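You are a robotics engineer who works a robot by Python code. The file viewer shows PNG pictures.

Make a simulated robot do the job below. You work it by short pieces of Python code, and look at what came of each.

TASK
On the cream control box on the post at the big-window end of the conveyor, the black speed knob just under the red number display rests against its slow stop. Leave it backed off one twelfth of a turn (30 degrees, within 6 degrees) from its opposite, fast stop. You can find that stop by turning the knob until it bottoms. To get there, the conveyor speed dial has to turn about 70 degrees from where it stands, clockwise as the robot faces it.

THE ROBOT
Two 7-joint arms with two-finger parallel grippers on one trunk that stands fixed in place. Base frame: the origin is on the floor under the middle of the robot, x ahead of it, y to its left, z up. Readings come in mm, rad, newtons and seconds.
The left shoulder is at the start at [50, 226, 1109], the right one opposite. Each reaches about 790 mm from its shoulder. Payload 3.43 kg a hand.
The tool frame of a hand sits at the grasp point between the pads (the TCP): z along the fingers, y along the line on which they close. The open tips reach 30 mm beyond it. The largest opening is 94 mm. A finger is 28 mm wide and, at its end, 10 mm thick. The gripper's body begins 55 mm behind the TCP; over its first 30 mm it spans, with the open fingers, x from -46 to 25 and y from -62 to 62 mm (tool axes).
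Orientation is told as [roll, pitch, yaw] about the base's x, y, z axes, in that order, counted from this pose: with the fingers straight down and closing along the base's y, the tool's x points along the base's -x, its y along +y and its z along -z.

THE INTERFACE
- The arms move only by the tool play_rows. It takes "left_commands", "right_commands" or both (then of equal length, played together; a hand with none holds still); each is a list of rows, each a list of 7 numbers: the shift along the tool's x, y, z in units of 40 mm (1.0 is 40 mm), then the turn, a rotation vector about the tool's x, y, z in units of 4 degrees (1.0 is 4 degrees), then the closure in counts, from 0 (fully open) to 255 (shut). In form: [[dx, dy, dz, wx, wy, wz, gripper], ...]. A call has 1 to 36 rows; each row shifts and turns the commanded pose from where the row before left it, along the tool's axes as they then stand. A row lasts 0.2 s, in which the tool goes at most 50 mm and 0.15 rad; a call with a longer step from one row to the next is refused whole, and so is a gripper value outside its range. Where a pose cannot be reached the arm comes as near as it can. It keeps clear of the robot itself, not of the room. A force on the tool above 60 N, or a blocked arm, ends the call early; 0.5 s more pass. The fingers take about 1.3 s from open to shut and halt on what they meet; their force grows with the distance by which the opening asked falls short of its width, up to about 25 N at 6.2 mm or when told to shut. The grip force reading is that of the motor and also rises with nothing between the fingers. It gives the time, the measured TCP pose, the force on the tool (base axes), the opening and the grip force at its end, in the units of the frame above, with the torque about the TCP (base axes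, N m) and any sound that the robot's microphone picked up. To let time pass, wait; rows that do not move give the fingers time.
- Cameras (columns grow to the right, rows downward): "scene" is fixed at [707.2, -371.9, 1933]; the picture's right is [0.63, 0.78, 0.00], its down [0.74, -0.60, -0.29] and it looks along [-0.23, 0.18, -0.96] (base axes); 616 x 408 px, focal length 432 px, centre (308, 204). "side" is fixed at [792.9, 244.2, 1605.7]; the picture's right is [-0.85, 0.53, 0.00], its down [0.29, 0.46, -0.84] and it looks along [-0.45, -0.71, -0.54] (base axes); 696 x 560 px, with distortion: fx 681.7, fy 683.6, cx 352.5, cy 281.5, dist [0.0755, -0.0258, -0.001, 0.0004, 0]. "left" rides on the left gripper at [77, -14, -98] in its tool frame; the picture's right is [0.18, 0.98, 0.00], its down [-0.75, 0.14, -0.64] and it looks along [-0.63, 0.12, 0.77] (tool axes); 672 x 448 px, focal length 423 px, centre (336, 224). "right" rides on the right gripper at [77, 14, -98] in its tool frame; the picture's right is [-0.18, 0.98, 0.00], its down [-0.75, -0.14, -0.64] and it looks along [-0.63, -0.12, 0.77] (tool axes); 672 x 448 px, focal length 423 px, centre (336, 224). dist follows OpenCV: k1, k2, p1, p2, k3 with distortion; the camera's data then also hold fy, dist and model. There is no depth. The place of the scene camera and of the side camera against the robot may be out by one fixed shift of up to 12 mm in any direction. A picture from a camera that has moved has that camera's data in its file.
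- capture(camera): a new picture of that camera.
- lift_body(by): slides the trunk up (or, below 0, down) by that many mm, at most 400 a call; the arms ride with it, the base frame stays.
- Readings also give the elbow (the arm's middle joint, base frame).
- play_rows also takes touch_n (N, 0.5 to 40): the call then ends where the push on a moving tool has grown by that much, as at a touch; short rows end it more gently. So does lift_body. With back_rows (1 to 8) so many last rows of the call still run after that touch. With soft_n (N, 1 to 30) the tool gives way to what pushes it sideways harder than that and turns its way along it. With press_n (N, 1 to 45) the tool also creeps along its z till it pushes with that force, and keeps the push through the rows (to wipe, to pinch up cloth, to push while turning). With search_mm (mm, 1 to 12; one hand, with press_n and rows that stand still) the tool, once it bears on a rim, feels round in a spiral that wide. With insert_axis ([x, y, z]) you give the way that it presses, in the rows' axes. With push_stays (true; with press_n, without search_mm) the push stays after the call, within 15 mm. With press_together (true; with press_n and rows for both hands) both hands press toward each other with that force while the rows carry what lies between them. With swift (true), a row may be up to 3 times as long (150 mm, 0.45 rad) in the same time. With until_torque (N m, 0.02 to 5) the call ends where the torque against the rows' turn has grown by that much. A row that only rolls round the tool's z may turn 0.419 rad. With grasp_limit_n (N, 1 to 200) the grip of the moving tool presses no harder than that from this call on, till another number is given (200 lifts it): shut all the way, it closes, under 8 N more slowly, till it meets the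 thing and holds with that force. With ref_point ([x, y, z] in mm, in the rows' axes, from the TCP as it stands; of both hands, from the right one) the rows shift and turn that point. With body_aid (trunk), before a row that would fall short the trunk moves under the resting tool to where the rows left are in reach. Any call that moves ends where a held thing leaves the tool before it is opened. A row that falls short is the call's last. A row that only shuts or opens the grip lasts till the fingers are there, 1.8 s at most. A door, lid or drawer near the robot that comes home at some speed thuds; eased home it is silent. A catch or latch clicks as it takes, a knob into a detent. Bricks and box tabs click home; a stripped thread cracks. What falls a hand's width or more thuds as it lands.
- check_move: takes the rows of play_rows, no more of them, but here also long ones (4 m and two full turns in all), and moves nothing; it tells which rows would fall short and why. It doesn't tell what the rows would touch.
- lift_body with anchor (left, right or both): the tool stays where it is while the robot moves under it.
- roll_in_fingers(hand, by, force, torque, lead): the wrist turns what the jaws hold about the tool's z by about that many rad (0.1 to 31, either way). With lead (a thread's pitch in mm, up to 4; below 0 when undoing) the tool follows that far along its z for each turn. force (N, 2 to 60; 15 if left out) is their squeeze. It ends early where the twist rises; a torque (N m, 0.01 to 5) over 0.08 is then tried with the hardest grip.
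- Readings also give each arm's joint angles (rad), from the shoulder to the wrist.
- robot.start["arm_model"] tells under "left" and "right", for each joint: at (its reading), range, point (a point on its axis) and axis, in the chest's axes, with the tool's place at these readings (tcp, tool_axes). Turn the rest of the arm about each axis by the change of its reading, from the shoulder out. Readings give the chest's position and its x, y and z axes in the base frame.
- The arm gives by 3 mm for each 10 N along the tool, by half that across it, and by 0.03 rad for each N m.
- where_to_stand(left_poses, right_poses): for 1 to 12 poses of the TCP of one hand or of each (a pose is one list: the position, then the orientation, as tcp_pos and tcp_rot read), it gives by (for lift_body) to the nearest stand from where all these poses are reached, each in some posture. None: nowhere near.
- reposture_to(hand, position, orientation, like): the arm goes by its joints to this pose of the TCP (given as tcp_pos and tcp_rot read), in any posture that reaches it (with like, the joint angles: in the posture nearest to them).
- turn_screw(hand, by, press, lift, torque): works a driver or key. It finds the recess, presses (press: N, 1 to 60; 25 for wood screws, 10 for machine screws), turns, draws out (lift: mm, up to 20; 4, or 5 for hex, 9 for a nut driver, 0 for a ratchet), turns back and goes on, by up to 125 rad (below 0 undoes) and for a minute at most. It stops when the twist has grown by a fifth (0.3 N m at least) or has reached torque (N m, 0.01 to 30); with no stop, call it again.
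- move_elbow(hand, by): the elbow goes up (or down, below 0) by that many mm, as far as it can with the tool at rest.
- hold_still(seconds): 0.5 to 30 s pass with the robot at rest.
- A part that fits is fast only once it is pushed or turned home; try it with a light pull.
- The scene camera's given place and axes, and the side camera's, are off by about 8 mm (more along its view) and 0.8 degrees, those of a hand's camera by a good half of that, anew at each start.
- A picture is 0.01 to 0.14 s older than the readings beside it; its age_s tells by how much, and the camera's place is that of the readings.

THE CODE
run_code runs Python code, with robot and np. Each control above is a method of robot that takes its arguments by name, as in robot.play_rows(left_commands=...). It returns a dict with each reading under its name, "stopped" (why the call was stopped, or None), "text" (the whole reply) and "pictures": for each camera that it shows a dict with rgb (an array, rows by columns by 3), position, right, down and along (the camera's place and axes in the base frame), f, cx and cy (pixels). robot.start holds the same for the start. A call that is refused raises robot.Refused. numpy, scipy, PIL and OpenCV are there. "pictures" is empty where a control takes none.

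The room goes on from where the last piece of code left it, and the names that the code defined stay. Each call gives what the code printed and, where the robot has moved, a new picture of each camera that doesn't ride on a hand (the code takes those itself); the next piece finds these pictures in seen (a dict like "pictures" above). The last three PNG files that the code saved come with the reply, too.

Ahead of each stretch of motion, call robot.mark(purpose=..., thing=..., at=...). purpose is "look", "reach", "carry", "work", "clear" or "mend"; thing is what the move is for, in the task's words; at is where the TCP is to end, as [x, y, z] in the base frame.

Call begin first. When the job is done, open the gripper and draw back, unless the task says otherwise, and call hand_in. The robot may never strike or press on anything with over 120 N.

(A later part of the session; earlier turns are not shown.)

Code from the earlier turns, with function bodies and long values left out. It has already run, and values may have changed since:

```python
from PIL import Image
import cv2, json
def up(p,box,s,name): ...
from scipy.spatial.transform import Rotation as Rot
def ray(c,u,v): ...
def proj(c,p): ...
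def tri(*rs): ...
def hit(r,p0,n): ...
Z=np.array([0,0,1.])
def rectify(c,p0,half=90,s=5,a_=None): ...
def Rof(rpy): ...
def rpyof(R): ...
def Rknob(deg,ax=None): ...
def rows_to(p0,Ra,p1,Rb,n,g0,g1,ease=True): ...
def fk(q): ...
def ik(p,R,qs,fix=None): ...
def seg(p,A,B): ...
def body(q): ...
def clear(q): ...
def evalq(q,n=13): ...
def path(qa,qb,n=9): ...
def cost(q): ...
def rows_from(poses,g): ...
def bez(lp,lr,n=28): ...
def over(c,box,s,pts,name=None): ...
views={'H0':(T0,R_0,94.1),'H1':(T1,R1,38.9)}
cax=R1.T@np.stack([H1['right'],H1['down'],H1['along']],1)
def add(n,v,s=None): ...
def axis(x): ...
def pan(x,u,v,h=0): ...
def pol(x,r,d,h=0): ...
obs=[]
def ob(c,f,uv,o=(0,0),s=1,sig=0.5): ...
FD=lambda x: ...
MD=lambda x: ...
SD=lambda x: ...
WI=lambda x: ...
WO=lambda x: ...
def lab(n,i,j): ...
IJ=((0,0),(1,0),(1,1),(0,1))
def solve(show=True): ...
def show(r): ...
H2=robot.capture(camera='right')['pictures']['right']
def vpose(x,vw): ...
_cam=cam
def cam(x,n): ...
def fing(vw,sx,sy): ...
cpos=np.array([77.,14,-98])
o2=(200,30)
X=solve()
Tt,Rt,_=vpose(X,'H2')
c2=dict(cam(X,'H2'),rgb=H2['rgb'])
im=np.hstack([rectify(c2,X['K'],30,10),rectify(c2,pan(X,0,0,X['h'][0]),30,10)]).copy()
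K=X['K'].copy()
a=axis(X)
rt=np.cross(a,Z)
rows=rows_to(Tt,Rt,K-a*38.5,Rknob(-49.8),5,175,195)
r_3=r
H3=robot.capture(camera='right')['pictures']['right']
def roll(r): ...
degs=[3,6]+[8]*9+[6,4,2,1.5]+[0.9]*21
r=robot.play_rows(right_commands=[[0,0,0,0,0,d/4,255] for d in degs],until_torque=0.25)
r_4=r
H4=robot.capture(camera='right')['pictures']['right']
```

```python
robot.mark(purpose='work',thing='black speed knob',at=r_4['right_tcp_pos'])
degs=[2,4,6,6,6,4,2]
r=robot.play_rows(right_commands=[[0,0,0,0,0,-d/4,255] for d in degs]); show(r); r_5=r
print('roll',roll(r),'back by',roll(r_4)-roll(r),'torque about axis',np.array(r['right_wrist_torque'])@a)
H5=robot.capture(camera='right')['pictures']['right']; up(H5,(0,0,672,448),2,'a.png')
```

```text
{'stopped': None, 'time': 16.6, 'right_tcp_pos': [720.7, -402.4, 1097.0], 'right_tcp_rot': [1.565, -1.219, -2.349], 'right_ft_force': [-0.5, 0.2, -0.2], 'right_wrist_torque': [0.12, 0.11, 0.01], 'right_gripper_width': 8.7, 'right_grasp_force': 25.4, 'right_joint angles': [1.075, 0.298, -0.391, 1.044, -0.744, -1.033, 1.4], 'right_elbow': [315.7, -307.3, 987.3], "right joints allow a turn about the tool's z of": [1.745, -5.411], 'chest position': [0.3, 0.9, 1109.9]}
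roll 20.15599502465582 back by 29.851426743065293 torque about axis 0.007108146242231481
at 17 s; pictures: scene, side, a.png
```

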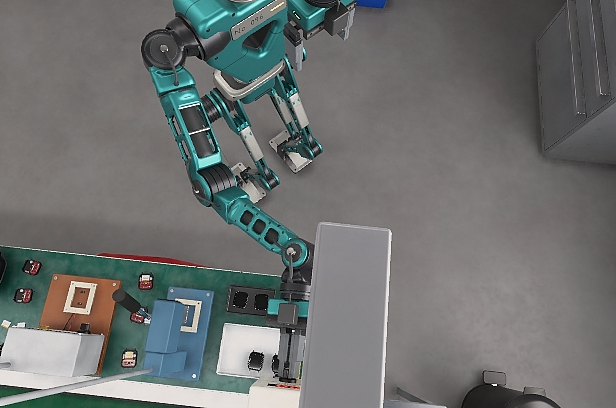

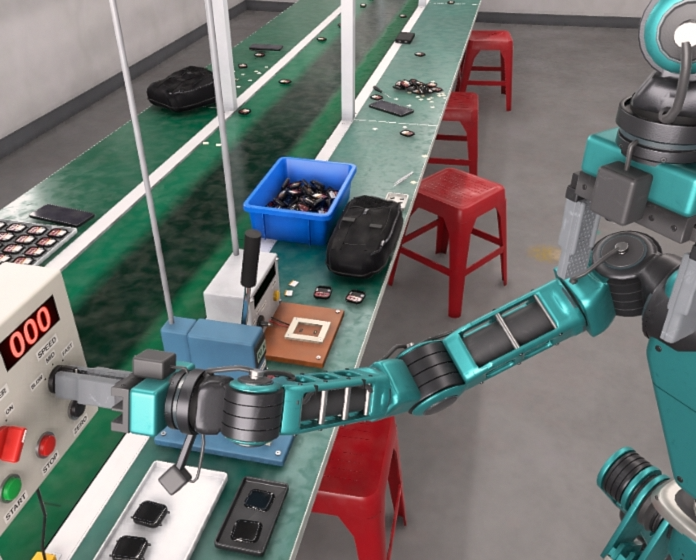

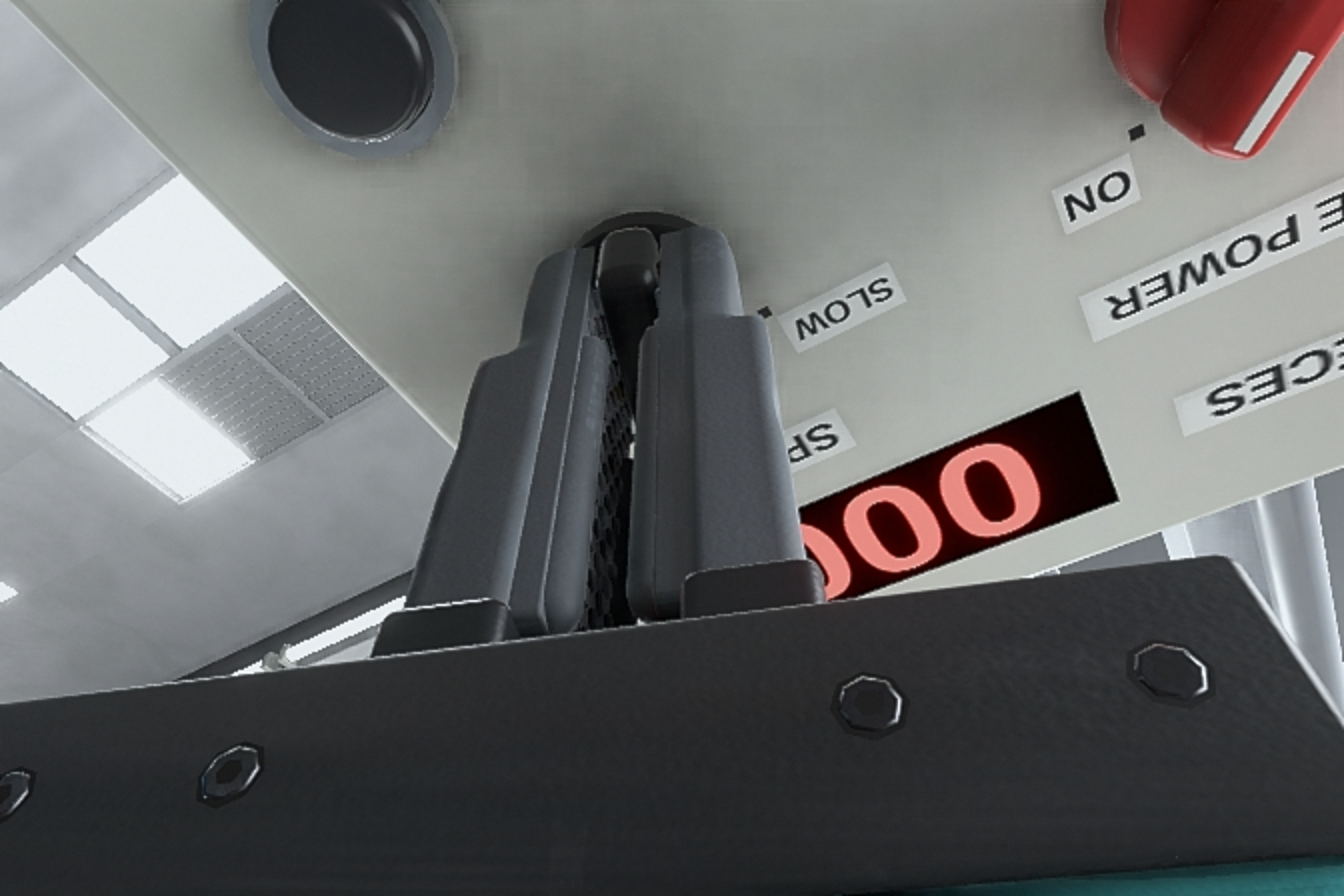

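```python
T5=np.array(r_5['right_tcp_pos'])
robot.mark(purpose='clear',thing='black speed knob',at=(T5-a*100).tolist())
rows=[[0,0,0,0,0,0,175]]+[[0,0,-d/40,0,0,0,g] for d,g in zip((6,14,22,24,20,10,4),(160,130,100,70,40,10,0))]
r=robot.play_rows(right_commands=rows); show(r); r_6=r
H6=robot.capture(camera='right')['pictures']['right']; S6=robot.capture(camera='side')['pictures']['side']
views['H6']=(np.array(r['right_tcp_pos']),Rof(r['right_tcp_rot']),r['right_gripper_width'])
top=pan(X,0,0,X['h'][0])
def pointer(c):
    im=rectify(c,top,30,10); g=im.min(2)
    best=None
    n,l,stt,cen=cv2.connectedComponentsWithStats((g>125).astype(np.uint8))
    for i in range(1,n):
        d=np.linalg.norm(cen[i]-300)
        if 1200<stt[i,4]<6000 and d<130:
            yy,xx=np.nonzero(l==i); w,v=np.linalg.eigh(np.cov(xx,-yy)); e=v[:,1]*np.sign(v[1,1]); best=(round(np.degrees(np.arctan2(e[0],e[1])),1),round(np.degrees(np.arctan2(cen[i][0]-300,300-cen[i][1])),1))
    im=im.copy(); cv2.line(im,(300,300),(int(300+250*np.sin(np.radians(20))),int(300-250*np.cos(np.radians(20)))),(255,0,0),1)
    return im,best
i1,b1=pointer(dict(cam(X,'H6'),rgb=H6['rgb'])); i2,b2=pointer(dict(cam(X,'S'),rgb=S6['rgb'])); print(b1,b2,'before',pointer(c2)[1])
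Image.fromarray(np.hstack([i1,i2])).save('b.png'); up(H6,(0,0,672,448),2,'a.png')
```

```text
{'stopped': None, 'time': 18.9, 'right_tcp_pos': [649.8, -332.4, 1096.3], 'right_tcp_rot': [1.562, -1.221, -2.345], 'right_ft_force': [0.7, 0.1, 0.4], 'right_wrist_torque': [0.01, 0.01, -0.03], 'right_gripper_width': 94.2, 'right_grasp_force': 0.0, 'right_joint angles': [0.885, 0.278, -0.421, 1.489, -0.756, -1.318, 1.272], 'right_elbow': [290.7, -301.2, 939.4], "right joints allow a turn about the tool's z of": [2.094, -5.411], 'chest position': [0.2, 0.8, 1110.1]}
(np.float64(19.6), np.float64(21.9)) None before None
at 19 s; pictures: scene, side, b.png, a.png
```

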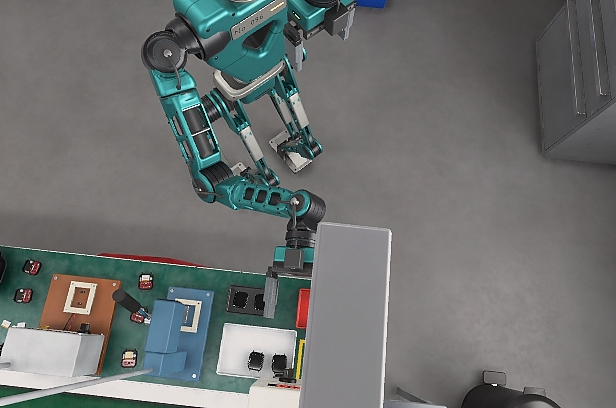

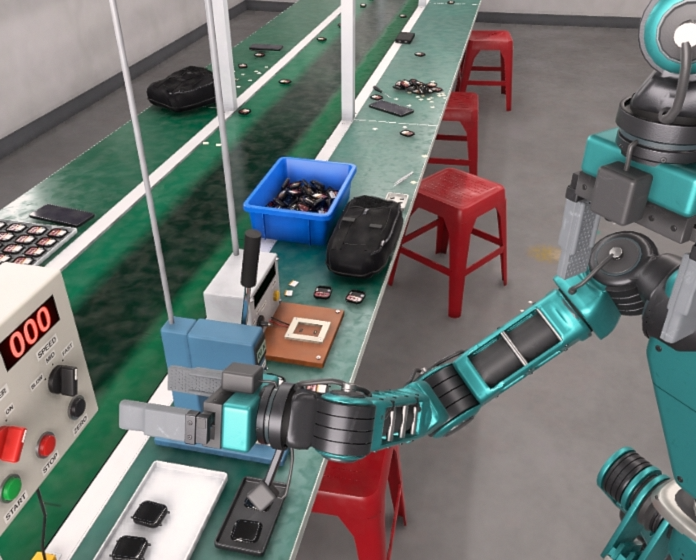

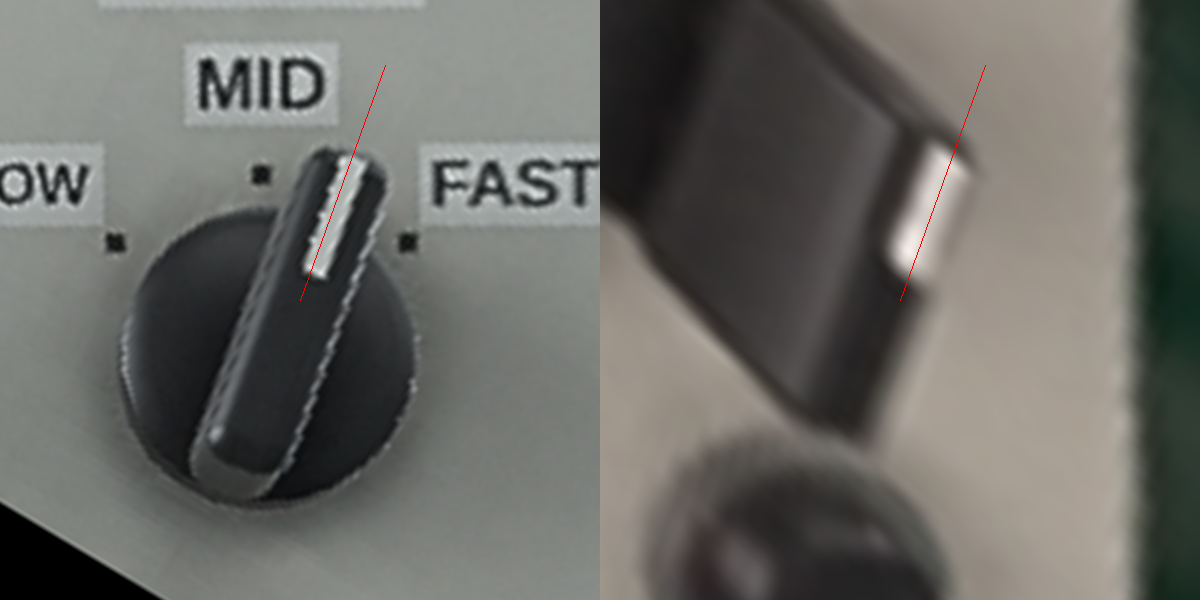

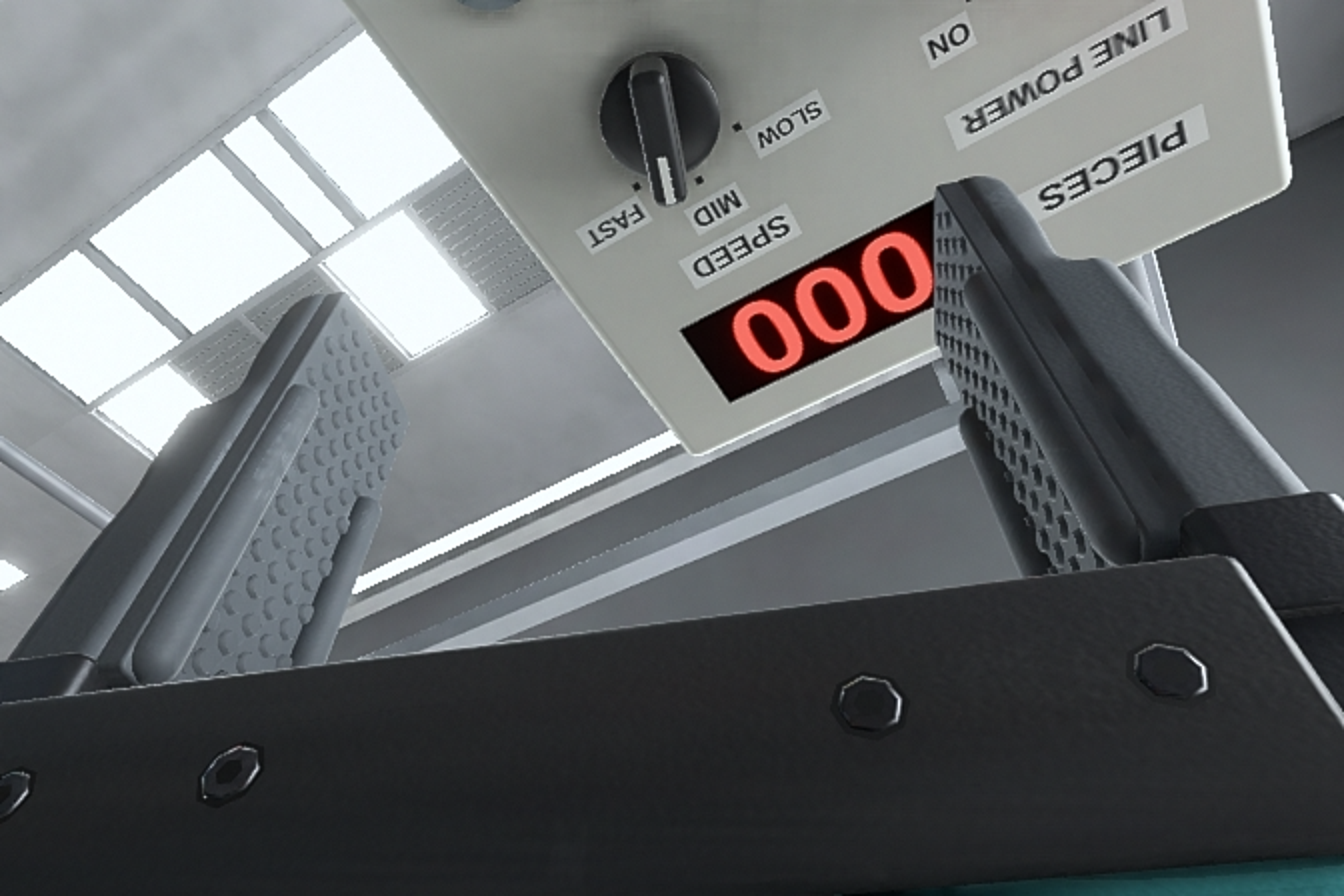

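Request:
hand_in()

```text
Handed in.
```

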